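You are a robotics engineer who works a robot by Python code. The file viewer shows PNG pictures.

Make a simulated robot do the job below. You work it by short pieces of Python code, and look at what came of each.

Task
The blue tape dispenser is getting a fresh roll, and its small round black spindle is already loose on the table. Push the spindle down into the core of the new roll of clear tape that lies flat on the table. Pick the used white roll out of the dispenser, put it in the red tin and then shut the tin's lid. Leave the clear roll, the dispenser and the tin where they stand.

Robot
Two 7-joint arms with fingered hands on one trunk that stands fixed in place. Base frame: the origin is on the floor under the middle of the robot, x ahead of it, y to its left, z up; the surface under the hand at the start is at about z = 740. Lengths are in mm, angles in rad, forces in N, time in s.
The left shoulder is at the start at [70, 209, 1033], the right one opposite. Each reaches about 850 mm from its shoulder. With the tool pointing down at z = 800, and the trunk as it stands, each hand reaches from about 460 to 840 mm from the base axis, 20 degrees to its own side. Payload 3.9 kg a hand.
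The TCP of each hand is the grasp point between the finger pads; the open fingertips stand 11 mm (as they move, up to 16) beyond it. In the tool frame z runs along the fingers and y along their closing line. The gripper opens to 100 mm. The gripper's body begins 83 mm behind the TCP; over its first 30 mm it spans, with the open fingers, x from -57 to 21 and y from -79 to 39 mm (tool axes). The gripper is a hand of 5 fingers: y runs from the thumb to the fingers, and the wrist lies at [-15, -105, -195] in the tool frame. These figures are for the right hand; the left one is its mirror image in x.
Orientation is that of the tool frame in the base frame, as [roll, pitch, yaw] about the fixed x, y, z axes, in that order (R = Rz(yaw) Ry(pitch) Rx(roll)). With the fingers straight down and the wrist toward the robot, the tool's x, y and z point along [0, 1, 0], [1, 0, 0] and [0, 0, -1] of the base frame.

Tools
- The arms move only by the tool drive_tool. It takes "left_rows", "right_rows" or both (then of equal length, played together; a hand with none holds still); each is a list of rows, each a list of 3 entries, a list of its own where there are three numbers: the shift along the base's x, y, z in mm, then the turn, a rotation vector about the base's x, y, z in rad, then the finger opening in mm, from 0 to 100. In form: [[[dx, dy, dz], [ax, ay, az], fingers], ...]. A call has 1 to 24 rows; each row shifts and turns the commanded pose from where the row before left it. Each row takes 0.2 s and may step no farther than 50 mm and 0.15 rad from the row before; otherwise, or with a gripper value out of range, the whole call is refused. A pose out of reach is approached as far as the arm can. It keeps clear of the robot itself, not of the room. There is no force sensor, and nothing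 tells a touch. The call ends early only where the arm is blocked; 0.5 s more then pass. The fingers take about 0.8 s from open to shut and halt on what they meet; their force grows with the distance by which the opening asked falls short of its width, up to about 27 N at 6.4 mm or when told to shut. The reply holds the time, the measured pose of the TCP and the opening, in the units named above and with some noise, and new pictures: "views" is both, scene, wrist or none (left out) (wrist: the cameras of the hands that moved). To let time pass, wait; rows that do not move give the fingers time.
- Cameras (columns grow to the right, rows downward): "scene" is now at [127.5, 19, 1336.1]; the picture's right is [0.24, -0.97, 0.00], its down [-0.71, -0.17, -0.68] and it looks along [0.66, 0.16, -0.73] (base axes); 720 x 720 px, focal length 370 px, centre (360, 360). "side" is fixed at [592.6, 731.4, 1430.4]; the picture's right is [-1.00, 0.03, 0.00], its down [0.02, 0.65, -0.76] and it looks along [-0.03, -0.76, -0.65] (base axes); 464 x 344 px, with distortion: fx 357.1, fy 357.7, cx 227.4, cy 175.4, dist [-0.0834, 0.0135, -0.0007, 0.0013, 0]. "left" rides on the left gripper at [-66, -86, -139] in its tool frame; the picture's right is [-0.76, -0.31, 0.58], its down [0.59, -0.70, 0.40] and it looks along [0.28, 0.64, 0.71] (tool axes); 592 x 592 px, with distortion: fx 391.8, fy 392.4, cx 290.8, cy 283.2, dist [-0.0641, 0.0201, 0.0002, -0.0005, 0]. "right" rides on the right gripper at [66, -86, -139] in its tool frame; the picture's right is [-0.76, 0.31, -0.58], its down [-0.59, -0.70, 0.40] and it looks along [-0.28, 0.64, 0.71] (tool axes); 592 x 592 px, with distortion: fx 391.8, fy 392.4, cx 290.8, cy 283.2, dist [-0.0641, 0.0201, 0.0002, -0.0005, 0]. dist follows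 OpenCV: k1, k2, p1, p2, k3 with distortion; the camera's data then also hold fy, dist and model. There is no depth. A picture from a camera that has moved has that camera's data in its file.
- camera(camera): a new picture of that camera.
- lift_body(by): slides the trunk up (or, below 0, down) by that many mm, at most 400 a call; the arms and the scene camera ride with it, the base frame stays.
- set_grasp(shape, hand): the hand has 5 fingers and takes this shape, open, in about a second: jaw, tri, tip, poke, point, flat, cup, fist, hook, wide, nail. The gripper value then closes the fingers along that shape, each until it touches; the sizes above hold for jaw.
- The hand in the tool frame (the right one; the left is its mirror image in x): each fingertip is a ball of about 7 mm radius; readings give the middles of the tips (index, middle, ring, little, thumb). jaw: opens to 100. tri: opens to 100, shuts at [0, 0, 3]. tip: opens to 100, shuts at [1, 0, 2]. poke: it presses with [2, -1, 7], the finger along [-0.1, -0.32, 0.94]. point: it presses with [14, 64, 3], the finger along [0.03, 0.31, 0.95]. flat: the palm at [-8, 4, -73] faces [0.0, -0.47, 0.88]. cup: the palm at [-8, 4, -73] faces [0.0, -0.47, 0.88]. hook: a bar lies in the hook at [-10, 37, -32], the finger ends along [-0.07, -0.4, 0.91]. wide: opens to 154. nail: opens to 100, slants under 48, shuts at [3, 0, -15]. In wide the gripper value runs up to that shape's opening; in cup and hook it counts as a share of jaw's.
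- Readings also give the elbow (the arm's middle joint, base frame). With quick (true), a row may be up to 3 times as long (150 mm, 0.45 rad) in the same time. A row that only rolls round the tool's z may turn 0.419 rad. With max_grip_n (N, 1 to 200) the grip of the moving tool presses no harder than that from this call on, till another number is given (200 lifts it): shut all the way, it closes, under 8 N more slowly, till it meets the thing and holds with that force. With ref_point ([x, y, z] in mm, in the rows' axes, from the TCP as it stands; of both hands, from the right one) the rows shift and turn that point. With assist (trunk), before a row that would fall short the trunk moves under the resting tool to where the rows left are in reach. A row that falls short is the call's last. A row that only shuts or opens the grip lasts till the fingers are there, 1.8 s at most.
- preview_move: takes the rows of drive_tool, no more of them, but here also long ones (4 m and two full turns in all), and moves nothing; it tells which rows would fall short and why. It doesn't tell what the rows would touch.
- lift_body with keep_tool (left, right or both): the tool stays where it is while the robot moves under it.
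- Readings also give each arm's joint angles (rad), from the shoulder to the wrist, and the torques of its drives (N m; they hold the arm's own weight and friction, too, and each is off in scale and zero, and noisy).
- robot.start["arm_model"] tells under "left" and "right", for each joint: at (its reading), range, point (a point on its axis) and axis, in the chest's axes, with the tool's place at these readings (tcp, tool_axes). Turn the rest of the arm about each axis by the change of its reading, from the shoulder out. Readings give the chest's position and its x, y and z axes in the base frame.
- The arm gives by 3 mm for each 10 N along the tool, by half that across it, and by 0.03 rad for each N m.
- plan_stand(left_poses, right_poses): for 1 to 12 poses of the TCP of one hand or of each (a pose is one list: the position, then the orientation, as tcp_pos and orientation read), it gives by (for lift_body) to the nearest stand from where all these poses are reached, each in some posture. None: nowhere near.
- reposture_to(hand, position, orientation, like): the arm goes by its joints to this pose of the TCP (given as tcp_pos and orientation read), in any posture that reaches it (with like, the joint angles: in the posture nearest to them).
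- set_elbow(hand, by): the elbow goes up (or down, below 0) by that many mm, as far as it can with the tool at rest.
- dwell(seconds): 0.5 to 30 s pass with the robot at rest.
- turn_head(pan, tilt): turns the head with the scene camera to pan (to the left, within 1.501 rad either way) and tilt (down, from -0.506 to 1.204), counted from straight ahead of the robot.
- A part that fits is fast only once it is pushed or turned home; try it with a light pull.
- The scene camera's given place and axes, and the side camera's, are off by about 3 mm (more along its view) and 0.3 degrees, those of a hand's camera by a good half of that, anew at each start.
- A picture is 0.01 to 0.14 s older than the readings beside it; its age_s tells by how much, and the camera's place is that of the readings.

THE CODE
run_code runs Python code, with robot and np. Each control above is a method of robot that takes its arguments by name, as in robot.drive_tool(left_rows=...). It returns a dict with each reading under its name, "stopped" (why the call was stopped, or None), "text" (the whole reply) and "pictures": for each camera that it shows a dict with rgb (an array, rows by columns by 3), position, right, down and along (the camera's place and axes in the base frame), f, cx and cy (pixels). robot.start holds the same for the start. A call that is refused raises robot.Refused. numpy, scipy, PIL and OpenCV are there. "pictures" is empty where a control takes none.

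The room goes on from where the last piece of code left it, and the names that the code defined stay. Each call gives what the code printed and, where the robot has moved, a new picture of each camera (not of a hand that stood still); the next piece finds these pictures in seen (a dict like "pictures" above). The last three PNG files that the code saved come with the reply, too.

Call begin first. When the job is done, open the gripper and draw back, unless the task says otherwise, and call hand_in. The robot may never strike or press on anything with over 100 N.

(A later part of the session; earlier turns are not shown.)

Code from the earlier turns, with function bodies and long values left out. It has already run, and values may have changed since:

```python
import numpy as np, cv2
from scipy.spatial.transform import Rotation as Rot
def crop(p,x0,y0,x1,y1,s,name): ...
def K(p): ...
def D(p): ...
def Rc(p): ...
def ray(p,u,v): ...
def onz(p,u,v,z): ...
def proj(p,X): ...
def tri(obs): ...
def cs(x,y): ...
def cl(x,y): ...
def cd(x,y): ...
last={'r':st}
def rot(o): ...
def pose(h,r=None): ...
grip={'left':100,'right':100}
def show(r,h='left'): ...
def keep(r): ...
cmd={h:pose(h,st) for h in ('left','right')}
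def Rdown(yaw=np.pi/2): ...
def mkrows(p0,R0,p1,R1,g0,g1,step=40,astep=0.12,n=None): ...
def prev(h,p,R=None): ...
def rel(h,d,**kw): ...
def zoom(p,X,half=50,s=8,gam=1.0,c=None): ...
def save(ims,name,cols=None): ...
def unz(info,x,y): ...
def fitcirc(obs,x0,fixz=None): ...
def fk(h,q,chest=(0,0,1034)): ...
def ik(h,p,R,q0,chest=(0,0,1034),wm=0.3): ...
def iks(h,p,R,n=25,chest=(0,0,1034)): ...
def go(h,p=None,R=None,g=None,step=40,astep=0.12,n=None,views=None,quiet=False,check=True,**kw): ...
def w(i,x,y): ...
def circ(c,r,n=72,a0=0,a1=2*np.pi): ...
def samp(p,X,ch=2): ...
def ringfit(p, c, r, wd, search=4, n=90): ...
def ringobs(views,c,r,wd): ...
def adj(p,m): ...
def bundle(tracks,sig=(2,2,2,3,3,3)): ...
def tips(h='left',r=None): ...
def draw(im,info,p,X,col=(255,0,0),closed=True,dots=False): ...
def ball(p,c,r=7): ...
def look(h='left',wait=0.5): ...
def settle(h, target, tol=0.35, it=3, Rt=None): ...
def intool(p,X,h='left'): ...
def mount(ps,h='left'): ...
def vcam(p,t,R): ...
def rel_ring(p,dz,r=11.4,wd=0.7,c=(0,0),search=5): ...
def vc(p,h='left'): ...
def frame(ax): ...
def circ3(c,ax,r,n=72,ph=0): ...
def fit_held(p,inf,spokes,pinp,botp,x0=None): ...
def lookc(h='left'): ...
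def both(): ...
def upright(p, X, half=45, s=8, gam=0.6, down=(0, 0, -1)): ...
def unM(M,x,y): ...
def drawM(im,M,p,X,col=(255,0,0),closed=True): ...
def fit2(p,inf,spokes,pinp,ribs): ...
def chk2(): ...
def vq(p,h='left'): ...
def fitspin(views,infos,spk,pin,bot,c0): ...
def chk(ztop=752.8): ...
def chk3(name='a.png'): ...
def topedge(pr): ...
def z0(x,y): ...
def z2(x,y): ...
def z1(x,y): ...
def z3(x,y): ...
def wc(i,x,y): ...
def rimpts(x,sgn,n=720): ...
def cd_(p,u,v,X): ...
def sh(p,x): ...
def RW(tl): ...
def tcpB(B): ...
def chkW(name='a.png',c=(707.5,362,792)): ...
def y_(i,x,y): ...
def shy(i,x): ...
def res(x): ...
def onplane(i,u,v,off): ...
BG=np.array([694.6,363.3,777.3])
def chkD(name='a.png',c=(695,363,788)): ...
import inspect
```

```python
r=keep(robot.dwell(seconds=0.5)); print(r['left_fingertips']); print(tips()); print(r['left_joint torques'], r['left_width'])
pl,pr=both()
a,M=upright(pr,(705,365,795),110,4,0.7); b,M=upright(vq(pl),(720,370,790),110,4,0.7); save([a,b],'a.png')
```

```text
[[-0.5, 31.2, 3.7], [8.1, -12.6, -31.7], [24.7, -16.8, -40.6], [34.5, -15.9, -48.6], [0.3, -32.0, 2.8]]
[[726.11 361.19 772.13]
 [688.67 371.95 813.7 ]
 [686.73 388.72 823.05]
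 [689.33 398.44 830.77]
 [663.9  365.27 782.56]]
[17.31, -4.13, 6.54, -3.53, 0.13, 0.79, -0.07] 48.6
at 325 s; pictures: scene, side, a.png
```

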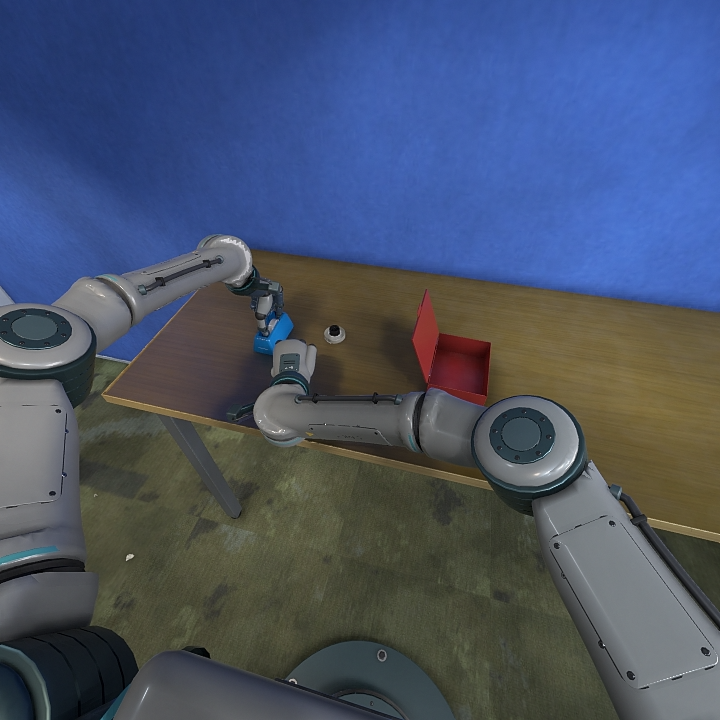

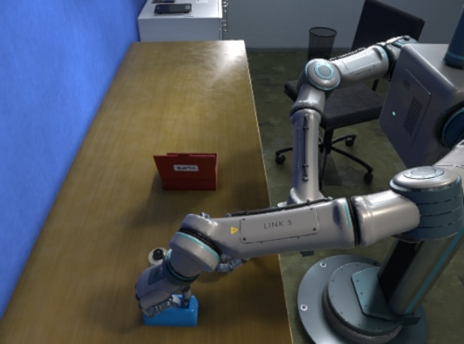

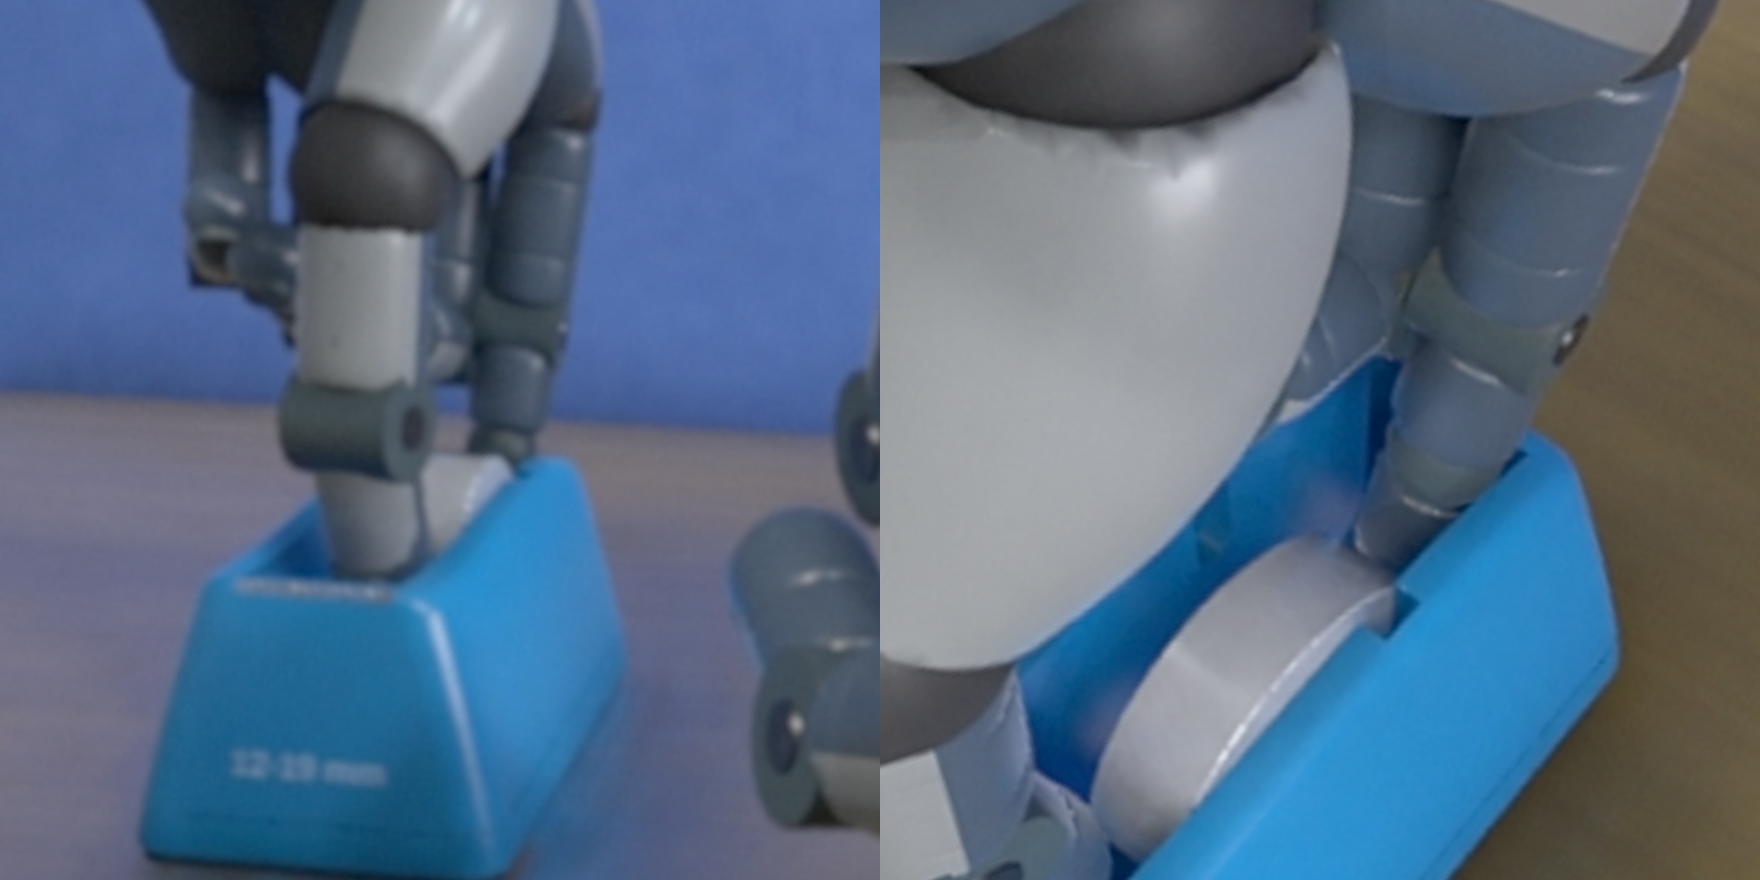

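```python
r=go('left',tcpB(BG+[0.3,-0.9,0.5]),step=3,quiet=True)
r=keep(robot.dwell(seconds=0.5)); print(r['left_joint torques'],r['left_width'],r['left_fingertips'][::4])
r=go('left',g=0,n=1,max_grip_n=4,quiet=True)
r=keep(robot.dwell(seconds=0.5))
pl,pr=chkD('a.png')
```

```text
[16.64, -4.01, 6.39, -4.11, 0.09, 0.58, -0.11] 52.3 [[0.2, 31.6, 3.9], [0.3, -32.0, 2.8]]
35.7 [[0.2, 27.8, 4.4], [0.2, -26.9, 2.1]] tips [723.77 363.11 770.57 670.14 365.85 781.27] [16.78, -3.1, 6.02, -3.34, 0.08, 0.41, -0.1] [696.02 362.84 781.07]
at 328 s; pictures: scene, left, side, a.png
```

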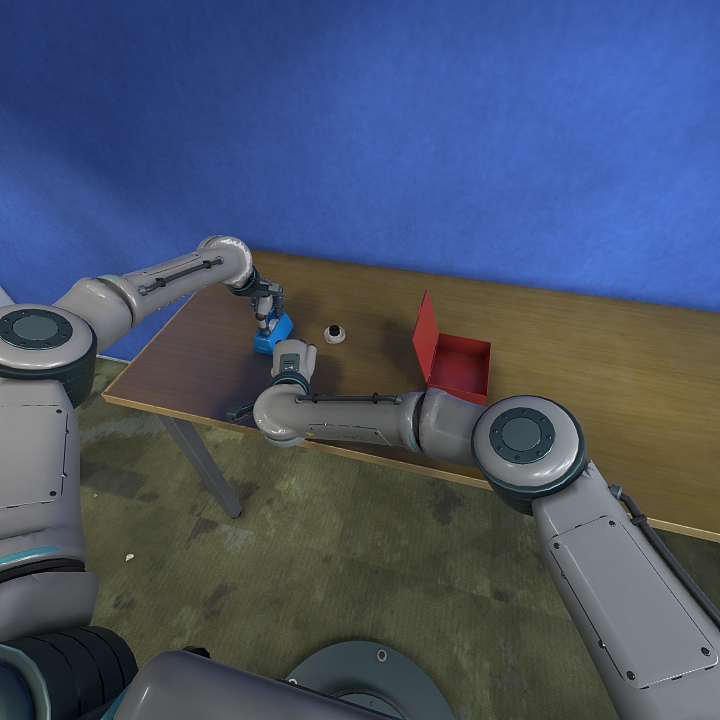

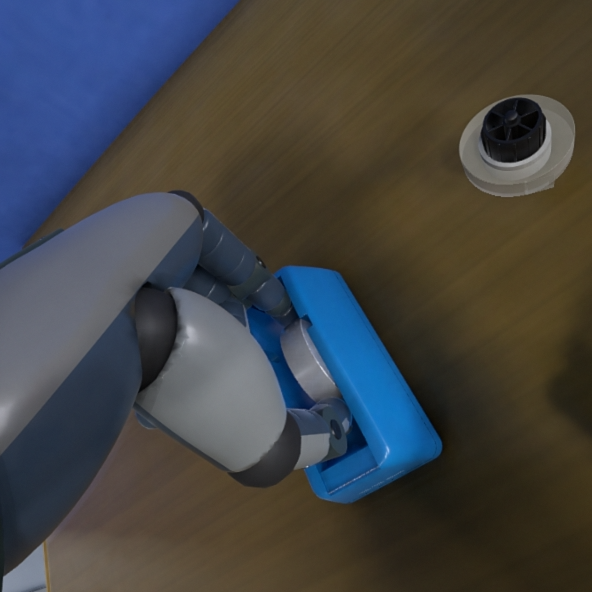

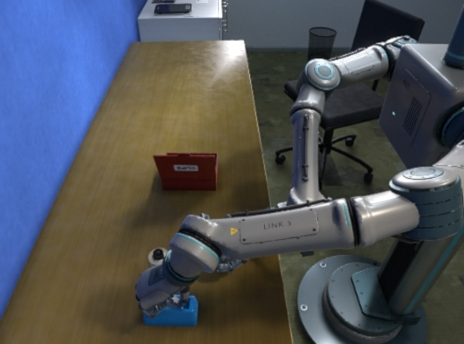

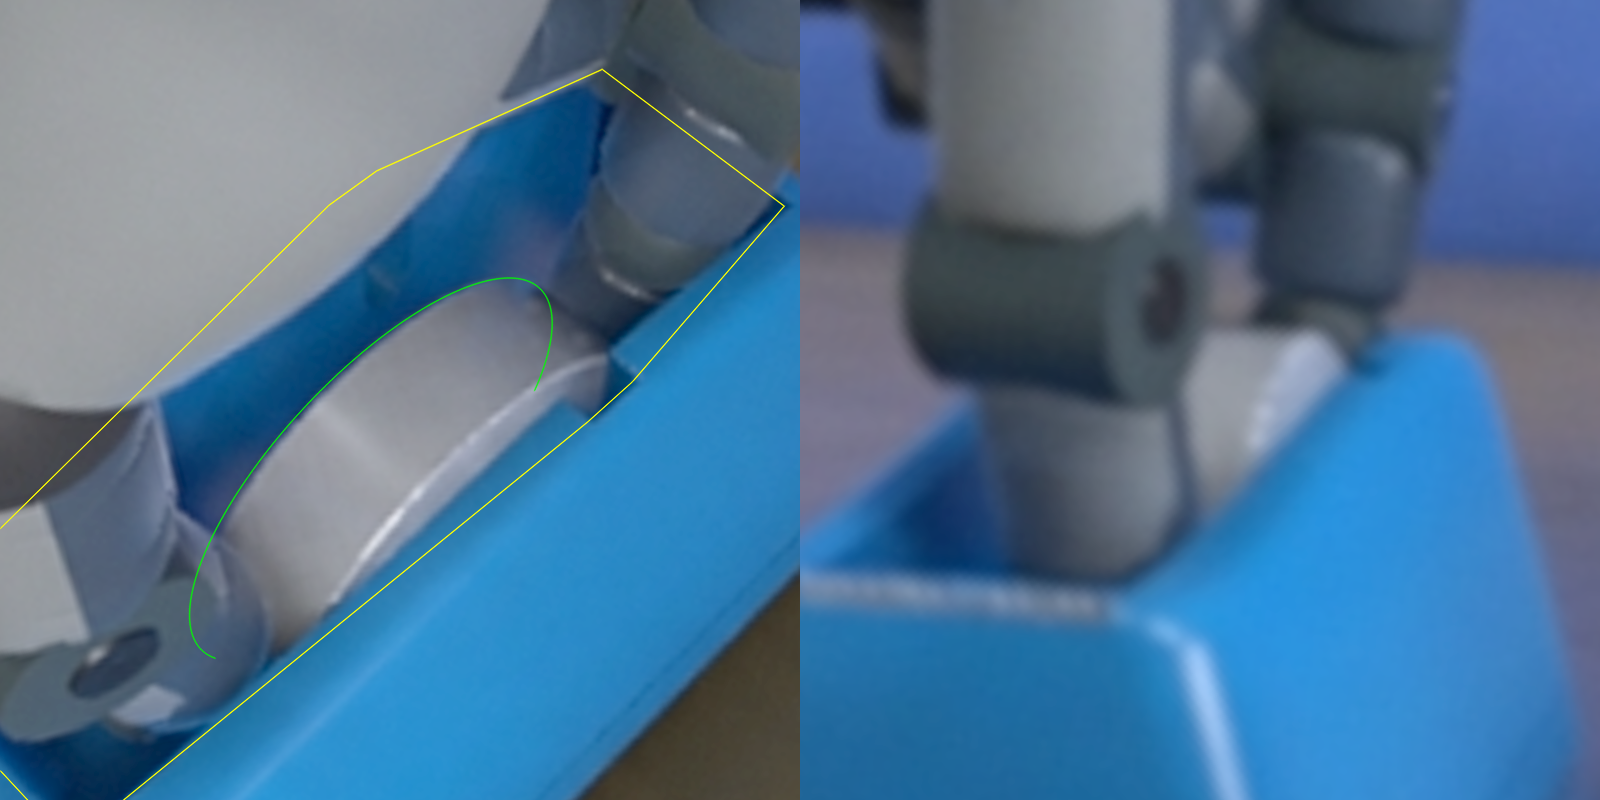

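```python
r=rel('left',[0,0.3,8],step=2,quiet=True)
pl,pr=chkD('a.png')
```

```text
35.8 [[0.5, 26.6, 4.4], [0.2, -26.9, 2.1]] tips [722.9  364.44 779.75 670.44 366.9  790.27] [16.78, -3.69, 6.32, -3.9, 0.0, 0.52, -0.07] [696.02 363.14 789.07]
at 330 s; pictures: scene, left, side, a.png
```

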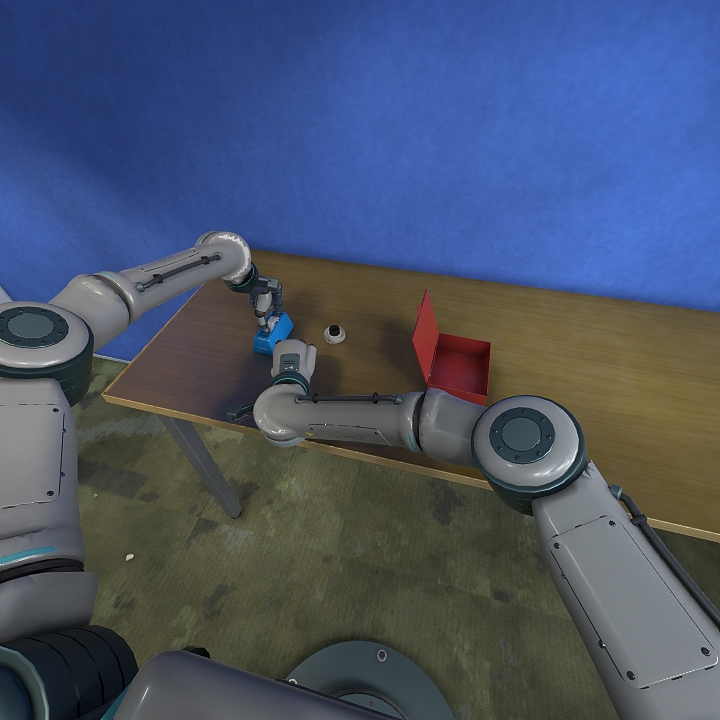

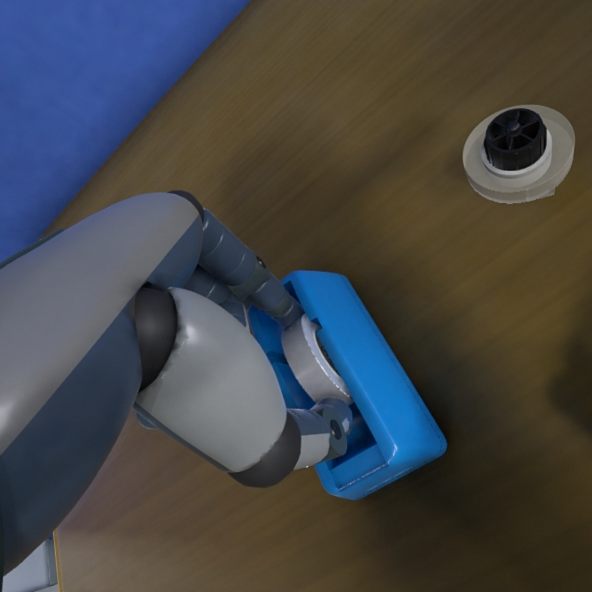

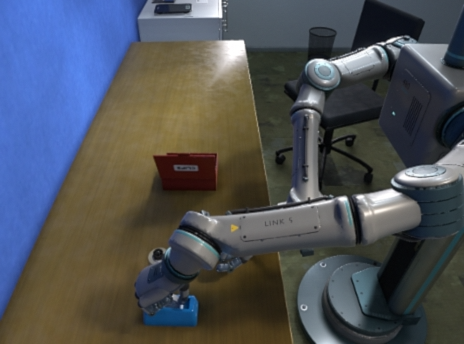

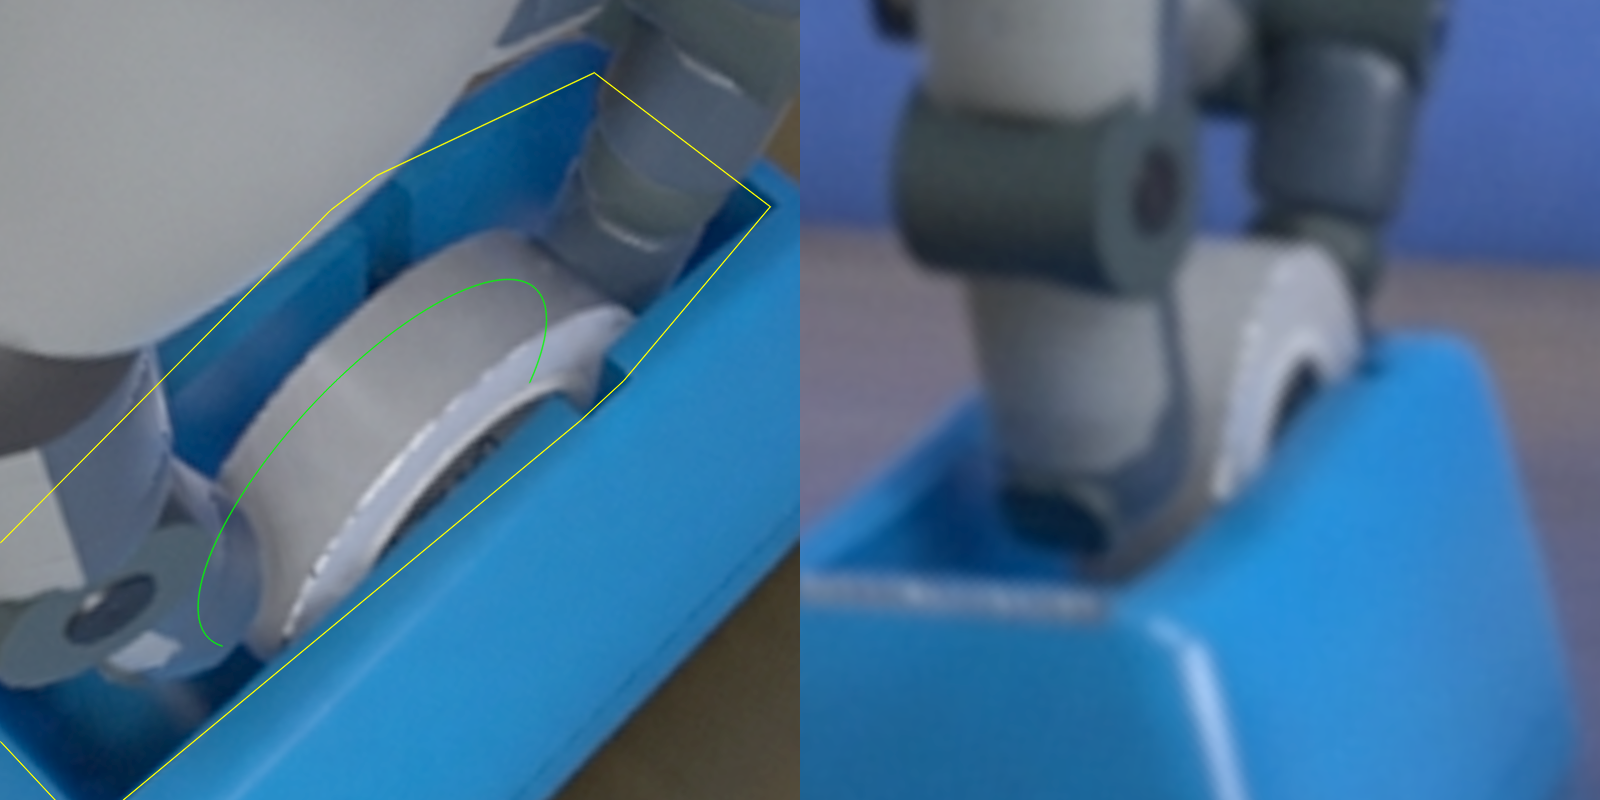

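```python
r=rel('left',[0,1.0,16],step=2.5,quiet=True)
pl,pr=chkD('a.png',c=(695,363,795))
```

```text
35.8 [[0.5, 26.6, 4.4], [0.2, -26.9, 2.1]] tips [721.5  363.14 795.55 669.04 365.6  806.07] [16.87, -3.99, 6.38, -3.81, 0.0, 0.53, -0.08] [696.02 364.14 805.07]
at 332 s; pictures: scene, left, side, a.png
```

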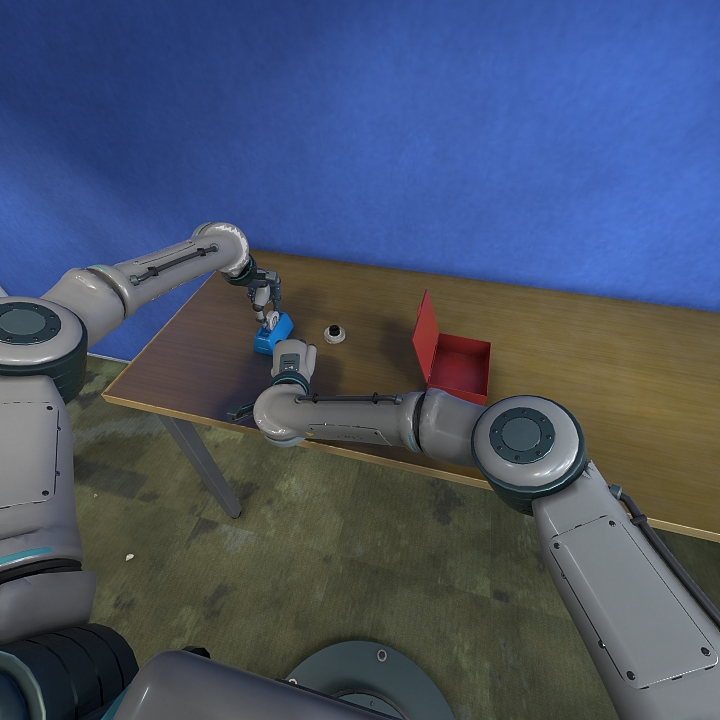

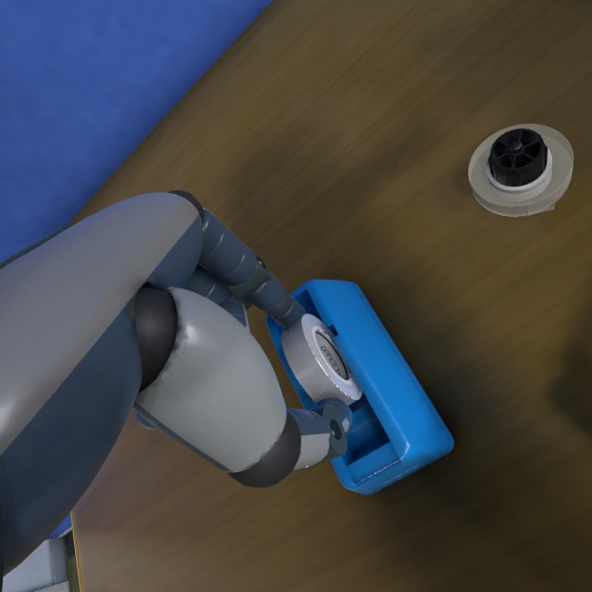

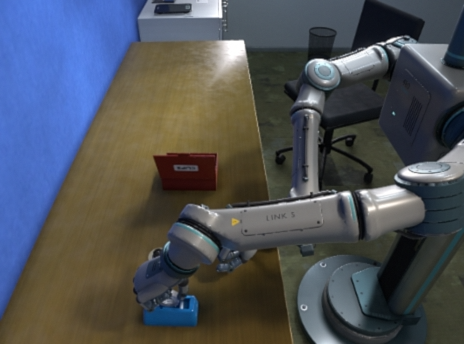

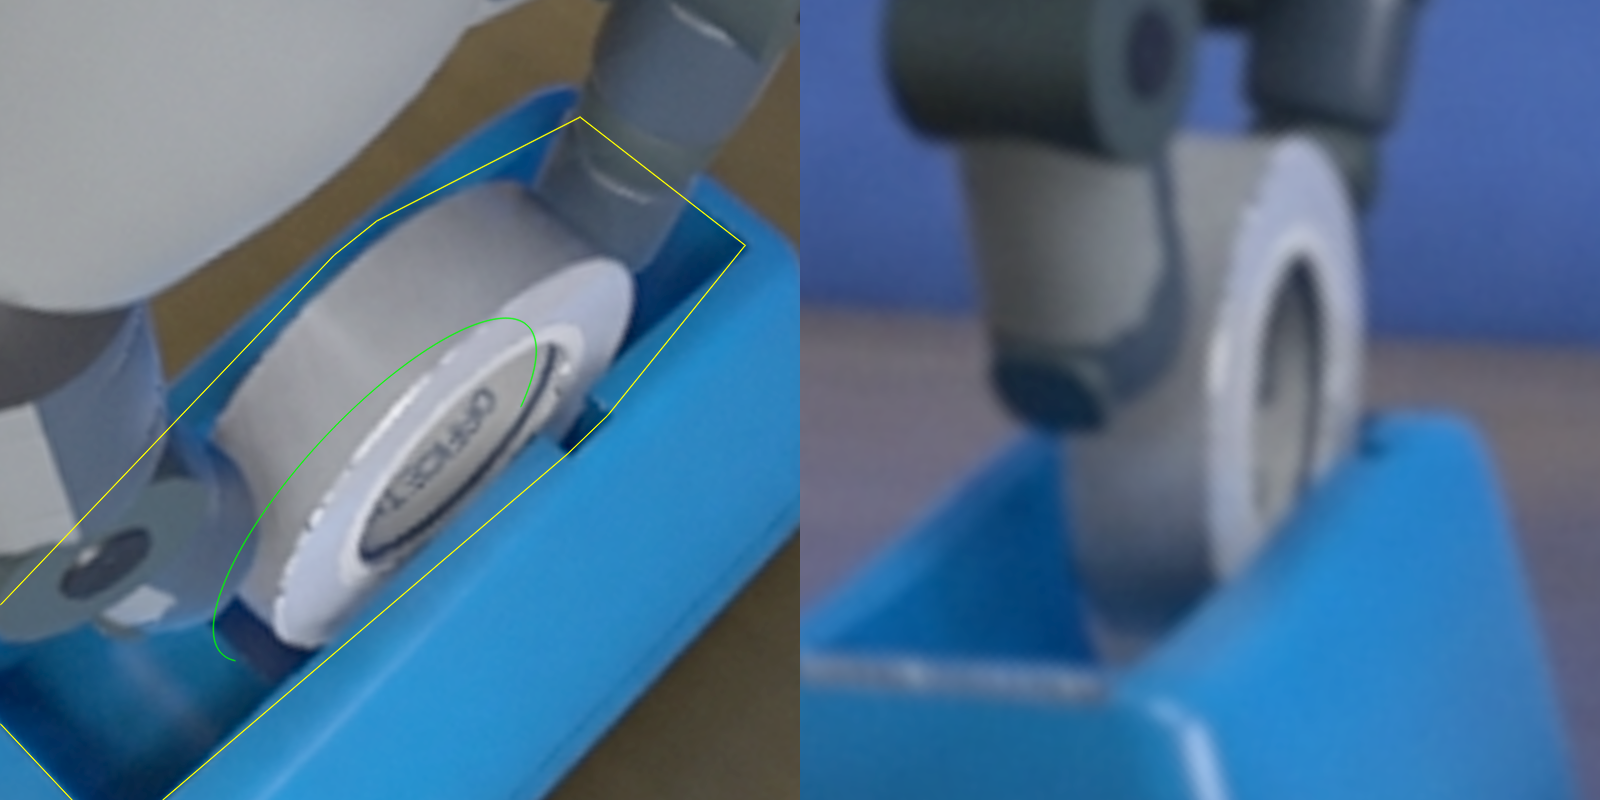

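```python
pA=pl
r=rel('left',[0,0,30],step=4,quiet=True)
pl,pr=both()
def inhand(p,half=70,s=6,c=(320,365)):
    im=p['rgb'][c[1]-half:c[1]+half,c[0]-half:c[0]+half]
    return cv2.resize(im,None,fx=s,fy=s,interpolation=cv2.INTER_CUBIC)
b,M=upright(pr,(695,363,820),70,6,0.8)
save([inhand(pA),inhand(pl),b],'a.png',3)
print(last['r']['left_width'],last['r']['left_fingertips'][::4],tips()[[0,4]])
```

```text
35.8 [[0.5, 26.6, 4.4], [0.2, -26.9, 2.1]] [[721.7  364.14 825.95]
 [669.24 366.6  836.47]]
at 335 s; pictures: scene, left, side
```

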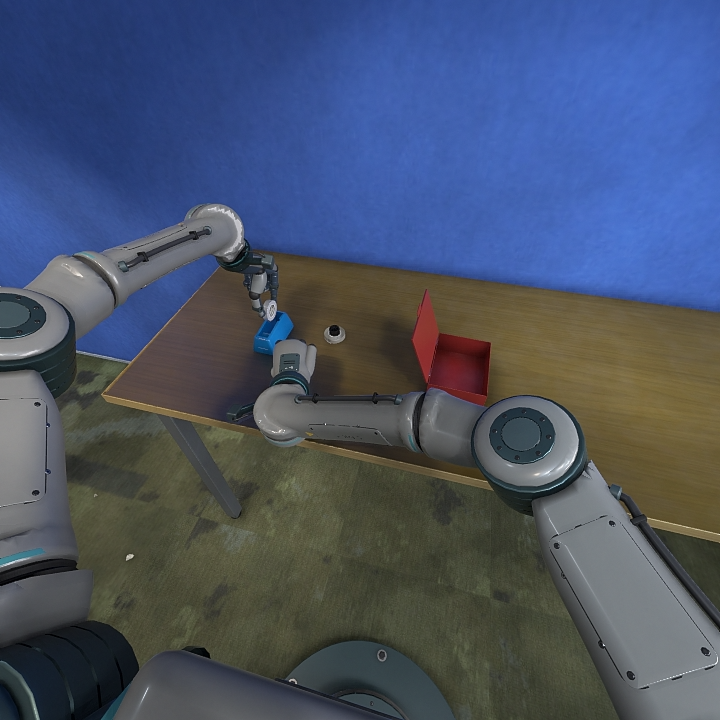

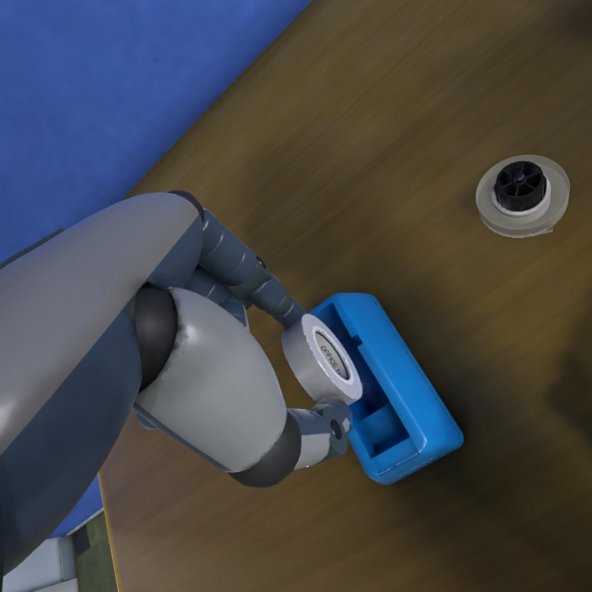

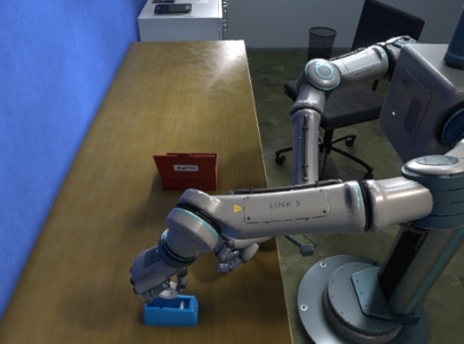

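```python
RV=Rot.from_euler('z',0.55)*Rot.from_euler('y',-0.6)*Rdown()
go('right',[580,210,795],RV,step=20,quiet=True)
go('right',[560,150,815],step=20,quiet=True)
go('right',[495,120,870],step=25,quiet=True)
r=go('right',[495,-60,1000],step=30)
print(r['text'])
pl=look('left'); save([inhand(pA,70,5),inhand(pl,70,5)],'b.png')
```

```text
t 340.6 stop None pos [495.3, -59.9, 998.9] ori [2.544, 0.002, 2.127] w 0.0 elbow [162.1, -463.7, 1132.1]
clock: 340.6
left_tcp_pos: [696.1, 364.8, 834.4]
left_orientation: [-2.987, 0.004, 1.519]
left_width: 35.8
left_shape: tip
left_fingertips: [[0.5, 26.6, 4.4], [7.8, -12.9, -40.9], [23.1, -18.4, -49.2], [33.4, -16.7, -55.5], [-1.1, -26.8, 3.6]]
left_joint angles: [1.902, 0.766, 0.949, 0.981, -0.895, -1.056, 0.346]
left_joint torques: [17.42, -4.1, 6.24, -3.48, -0.08, 0.53, -0.02]
left_elbow: [289.4, 391.8, 1090.7]
right_tcp_pos: [495.3, -59.9, 998.9]
right_orientation: [2.544, 0.002, 2.127]
right_width: 0.0
right_shape: fist
right_fingertips: [[3.0, -16.1, -44.8], [-9.6, -19.1, -45.5], [-23.0, -21.8, -50.1], [-33.8, -20.1, -54.7], [21.5, 17.5, -18.1]]
right_joint angles: [2.534, 1.166, 0.845, 2.433, 0.597, 0.672, -2.025]
right_joint torques: [9.43, -4.41, 6.54, -2.7, -0.43, -0.33, 0.07]
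right_elbow: [162.1, -463.7, 1132.1]
right joints allow a turn about the tool's z of: [5.76, -0.349]
trunk travel left (down, up): [-675.0, 165.0]
chest position: [-0.7, 0.2, 1033.4]
chest axes: [[1.0, 0.0, 0.0], [0.0, 1.0, 0.0002], [0.0, -0.0002, 1.0]]
head pan, tilt: [0.239, 0.817]
at 341 s; pictures: scene, right, side, b.png
```

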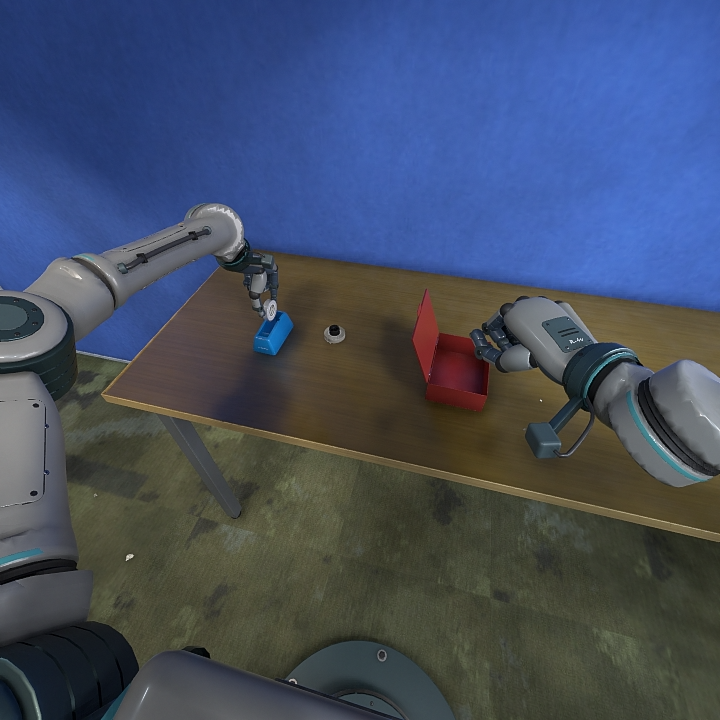

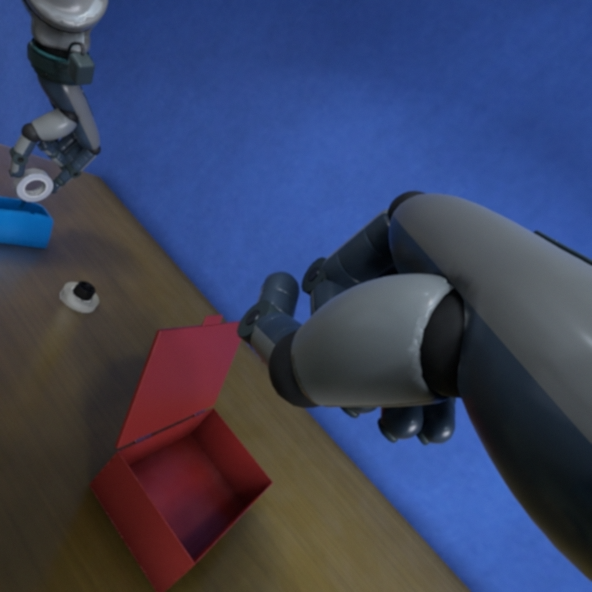

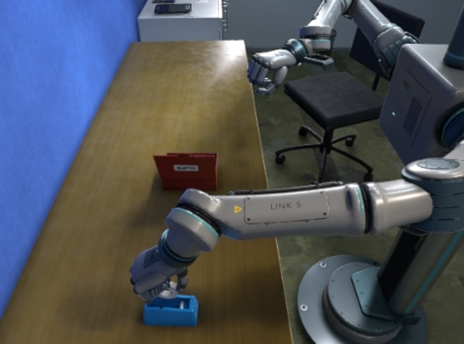

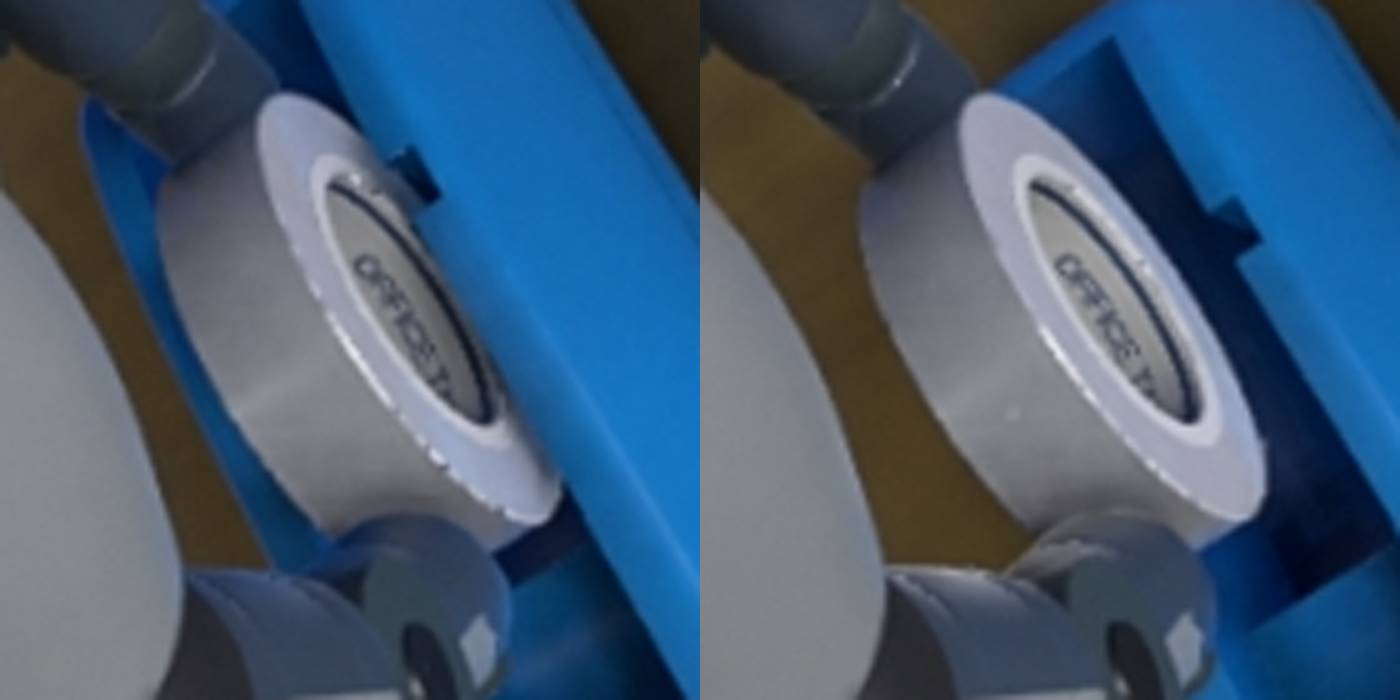

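```python
T1=seen['right']; TS=seen['scene']; TD=seen['side']
def crop(p,u0,v0,u1,v1,s,gam=0.7):
    im=cv2.resize(p['rgb'][v0:v1,u0:u1],None,fx=s,fy=s,interpolation=cv2.INTER_CUBIC)
    return (255*(im/255.)**gam).astype(np.uint8)
from PIL import Image
Image.fromarray(crop(T1,70,292,310,592,4)).save('a.png')
Image.fromarray(crop(TS,400,280,510,420,8)).save('b.png')
Image.fromarray(crop(TD,140,140,230,200,10)).save('c.png')
```

```text
at 341 s; pictures: a.png, b.png, c.png
```

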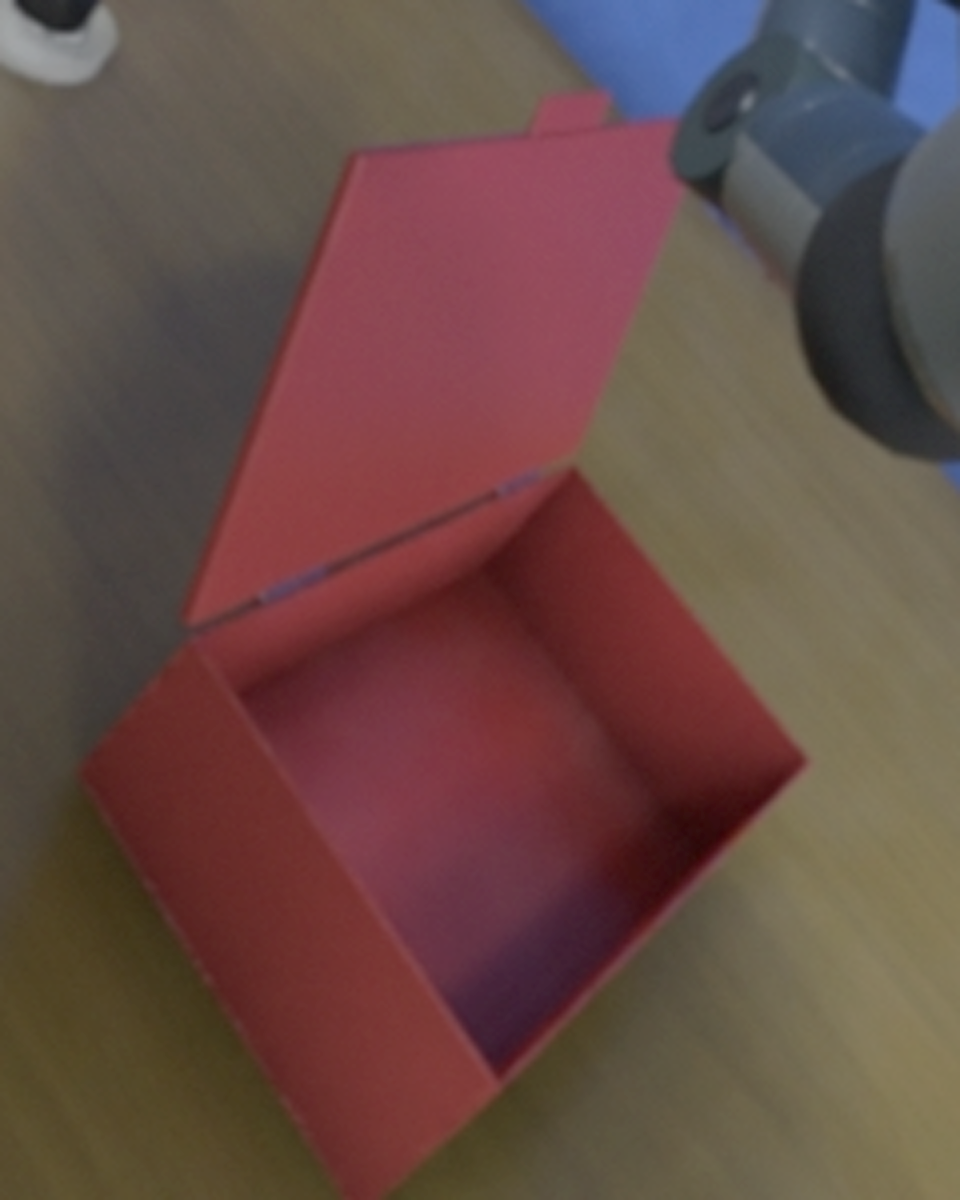

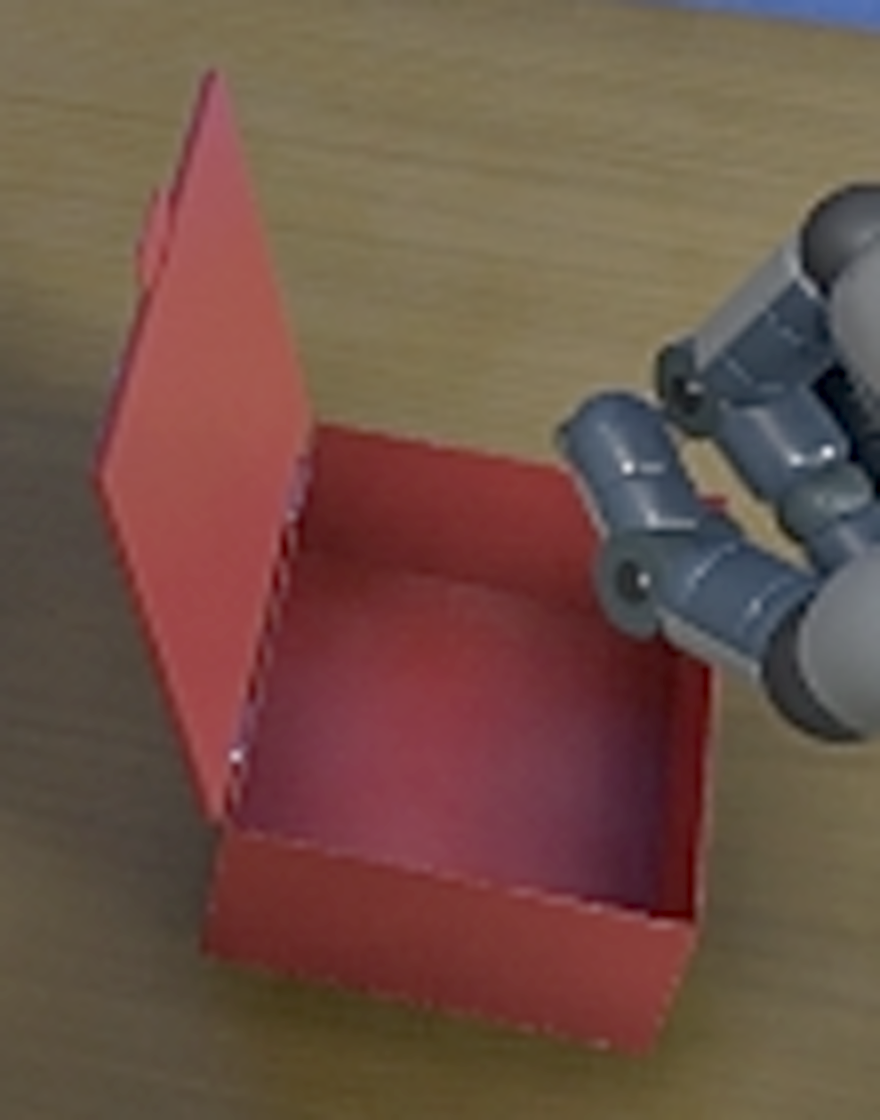

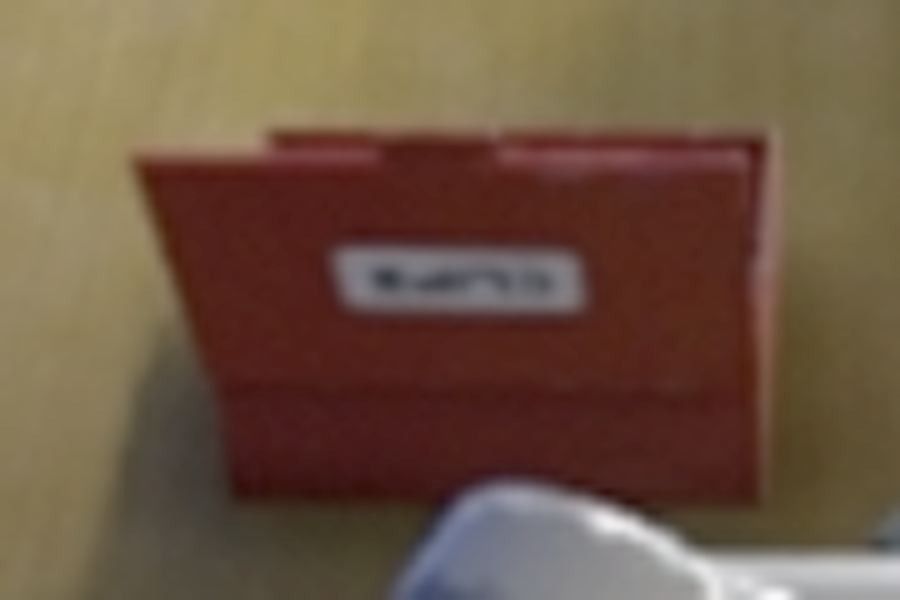

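```python
A=lambda x,y:(T1,70+(x+.5)/4-.5,292+(y+.5)/4-.5)
B=lambda x,y:(TS,400+(x+.5)/8-.5,280+(y+.5)/8-.5)
C=lambda x,y:(TD,140+(x+.5)/10-.5,140+(y+.5)/10-.5)
TP={}
for k,o in {'rim near hinge':[A(194,638),B(228,828),C(760,400)],
 'rim far hinge':[A(575,466),B(316,424),C(218,392)],
 'rim near free':[A(499,1085),B(698,926),C(775,130)],
 'rim far free':[A(808,763),B(726,499),C(268,131)],
 'bot near hinge':[A(80,772),B(203,948),C(762,503)],
 'lid near top':[A(354,156),B(102,478),C(750,150)],
 'lid far top':[B(217,68),C(133,152)],
 'tab near':[A(545,96),B(140,258),C(500,132)],
 'tab far':[A(610,92),B(162,188),C(385,135)],
 }.items():
    TP[k]=tri(o)[0]; print(k,tri(o))
r=keep(robot.dwell(seconds=0.5)); print(r['left_fingertips'][::4], r['left_width'])
```

```text
rim near hinge (array([600.2,   1.5, 784.4]), [1.8, 2.5, 0.7])
rim far hinge (array([749.1,  -5.8, 785.4]), [1.0, 1.9, 0.9])
rim near free (array([ 593.2, -109.2,  789.5]), [3.2, 1.2, 2.1])
rim far free (array([ 743.9, -115.7,  787.6]), [3.1, 0.8, 2.4])
bot near hinge (array([598.2,  -0.2, 740.8]), [3.9, 1.1, 2.9])
lid near top (array([597.9,  41.4, 896.4]), [3.7, 0.3, 3.8])
lid far top (array([751.2,  34.3, 897.3]), [0.8, 0.8])
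tab near (array([659.5,  43.1, 906.3]), [2.8, 0.8, 2.0])
tab far (array([687.7,  41.7, 905.7]), [1.9, 0.5, 1.5])
[[0.5, 26.6, 4.4], [-1.1, -26.8, 3.6]] 35.8
at 342 s; pictures: scene, side
```

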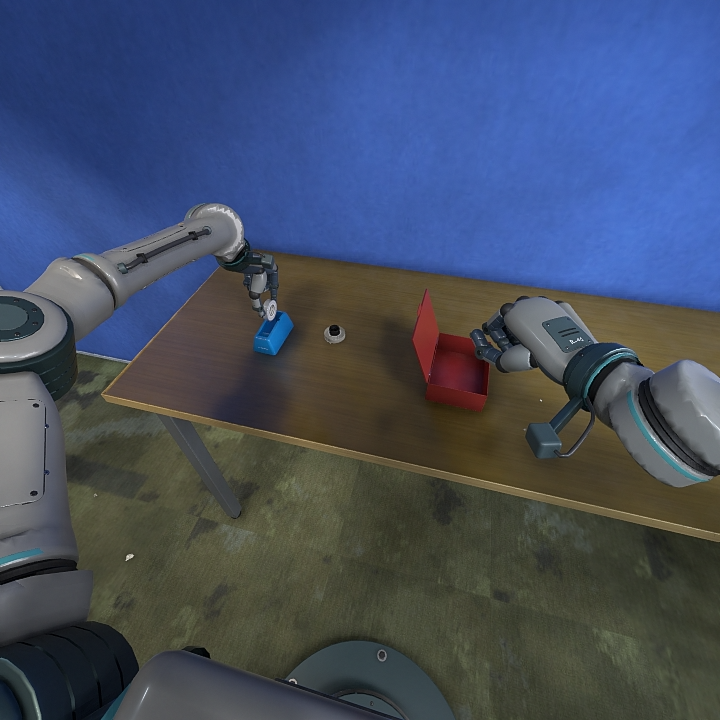

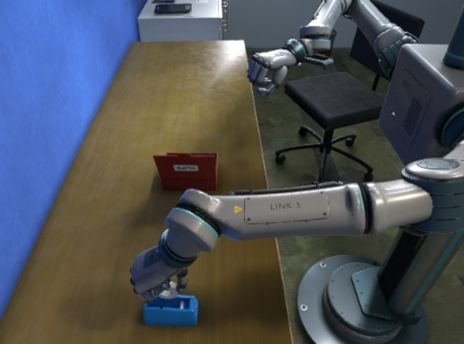

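```python
r=go('right',[560,-380,980],step=40)
print(r['right_joint angles'])
q0=np.array(last['r']['left_joint angles'])
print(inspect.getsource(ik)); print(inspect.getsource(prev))
def RT(yaw,th,t=0.15): return Rot.from_euler('z',yaw)*Rot.from_euler('x',th)*Rot.from_euler('y',t)*Rdown()
for yaw in [-0.05,-0.3,-0.5]:
  for th in [0,0.35,0.6]:
    R=RT(yaw,th); p0,R0=cmd['left']
    rows=[]
    for p,Rn in [([690,360,975],R0),([672,-55,975],RT(yaw,0)),([672,-55,900],R),([672,-55,768],R)]:
        rows.append([list(np.array(p)-p0),list((Rn*R0.inv()).as_rotvec()),0]); p0=np.array(p,float);R0=Rn
    t=robot.preview_move(left_rows=rows)['text']; print(yaw,th,t[:330].replace('\n',' | '))
```

```text
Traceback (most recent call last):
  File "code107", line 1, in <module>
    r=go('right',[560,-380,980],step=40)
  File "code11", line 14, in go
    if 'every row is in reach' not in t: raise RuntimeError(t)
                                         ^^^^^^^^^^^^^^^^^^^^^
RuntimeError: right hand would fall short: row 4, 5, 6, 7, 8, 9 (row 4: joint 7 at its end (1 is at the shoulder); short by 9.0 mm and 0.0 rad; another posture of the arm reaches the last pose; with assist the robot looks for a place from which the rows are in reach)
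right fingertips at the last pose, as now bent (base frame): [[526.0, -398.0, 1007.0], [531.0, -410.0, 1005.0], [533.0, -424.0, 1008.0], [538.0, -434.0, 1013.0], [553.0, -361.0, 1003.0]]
at 342 s; pictures: scene, side
```

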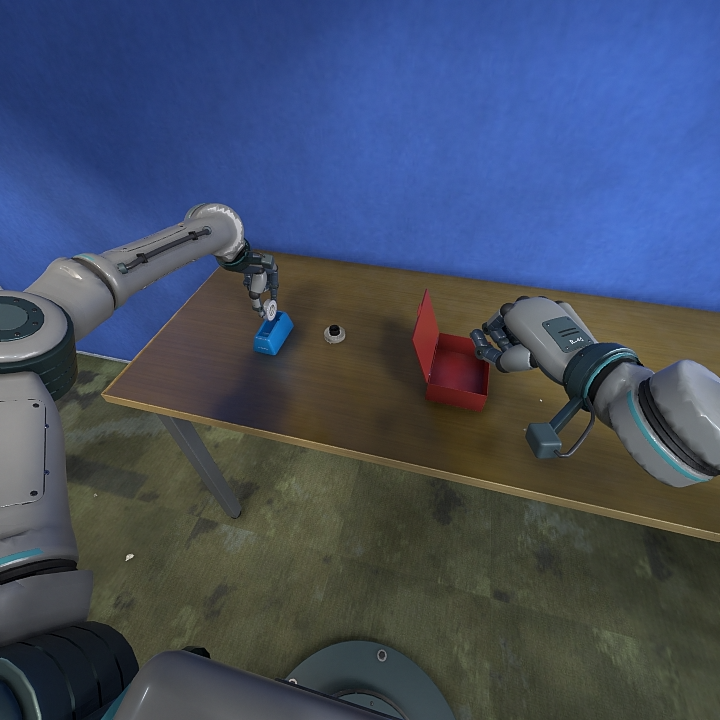

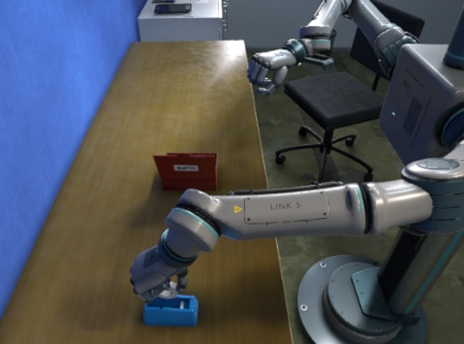

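```python
def RT(yaw,th,t=0.15): return Rot.from_euler('z',yaw)*Rot.from_euler('x',th)*Rot.from_euler('y',t)*Rdown()
def pv(h,seq):
    p0,R0=cmd[h]; rows=[]
    for p,Rn in seq:
        rows.append([[float(x) for x in np.array(p)-p0],[float(x) for x in (Rn*R0.inv()).as_rotvec()],grip[h]]); p0=np.array(p,float);R0=Rn
    return robot.preview_move(**{h+'_rows':rows})['text'].split('\n')[0][:300]
for yaw in [0.3,0,-0.3]:
    print(yaw,pv('right',[([580,-380,980],RT(yaw,0,-0.6))]))
for yaw in [-0.05,-0.3,-0.5]:
  for th in [0,0.35,0.6]:
    R=RT(yaw,th)
    print(yaw,th,pv('left',[([690,360,975],cmd['left'][1]),([672,-55,975],RT(yaw,0)),([672,-55,900],R),([672,-55,768],R)]))
```

```text
0.3 right hand would fall short: row 1 (row 1: joint 3, 7 at its end (1 is at the shoulder); short by 86.0 mm and 0.07 rad; another posture of the arm reaches the last pose; with assist the robot looks for a place from which the rows are in reach)
0 every row is in reach
-0.3 every row is in reach
-0.05 0 every row is in reach
-0.05 0.35 left hand would fall short: row 4 (row 4: the arm would meet the other arm; short by 110.0 mm and 0.0 rad; the last pose is in reach with the trunk moved by 50.0 mm; with assist the robot looks for a place from which the rows are in reach)
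-0.05 0.6 left hand would fall short: row 3, 4 (row 3: joint 2 at its end (1 is at the shoulder); short by 25.0 mm and 0.209 rad; no clear posture reaches the last pose from here; it does with the tool turned by [-0.017, -0.436, -0.297] rad about the base axes; with assist the robot looks for a place from whi
-0.3 0 every row is in reach
-0.3 0.35 left hand would fall short: row 4 (row 4: the arm would meet the other arm; short by 65.0 mm and 0.0 rad; the last pose is in reach with the trunk moved by 50.0 mm; with assist the robot looks for a place from which the rows are in reach)
-0.3 0.6 left hand would fall short: row 3, 4 (row 3: the arm would meet the other arm; short by 12.0 mm and 0.087 rad; the last pose is in reach with the trunk moved by 50.0 mm; with assist the robot looks for a place from which the rows are in reach)
-0.5 0 every row is in reach
-0.5 0.35 every row is in reach
-0.5 0.6 left hand would fall short: row 3, 4 (row 3: the arm would meet the other arm; short by 7.0 mm and 0.052 rad; another posture of the arm reaches the last pose; with assist the robot looks for a place from which the rows are in reach)
at 342 s; pictures: scene, side
```

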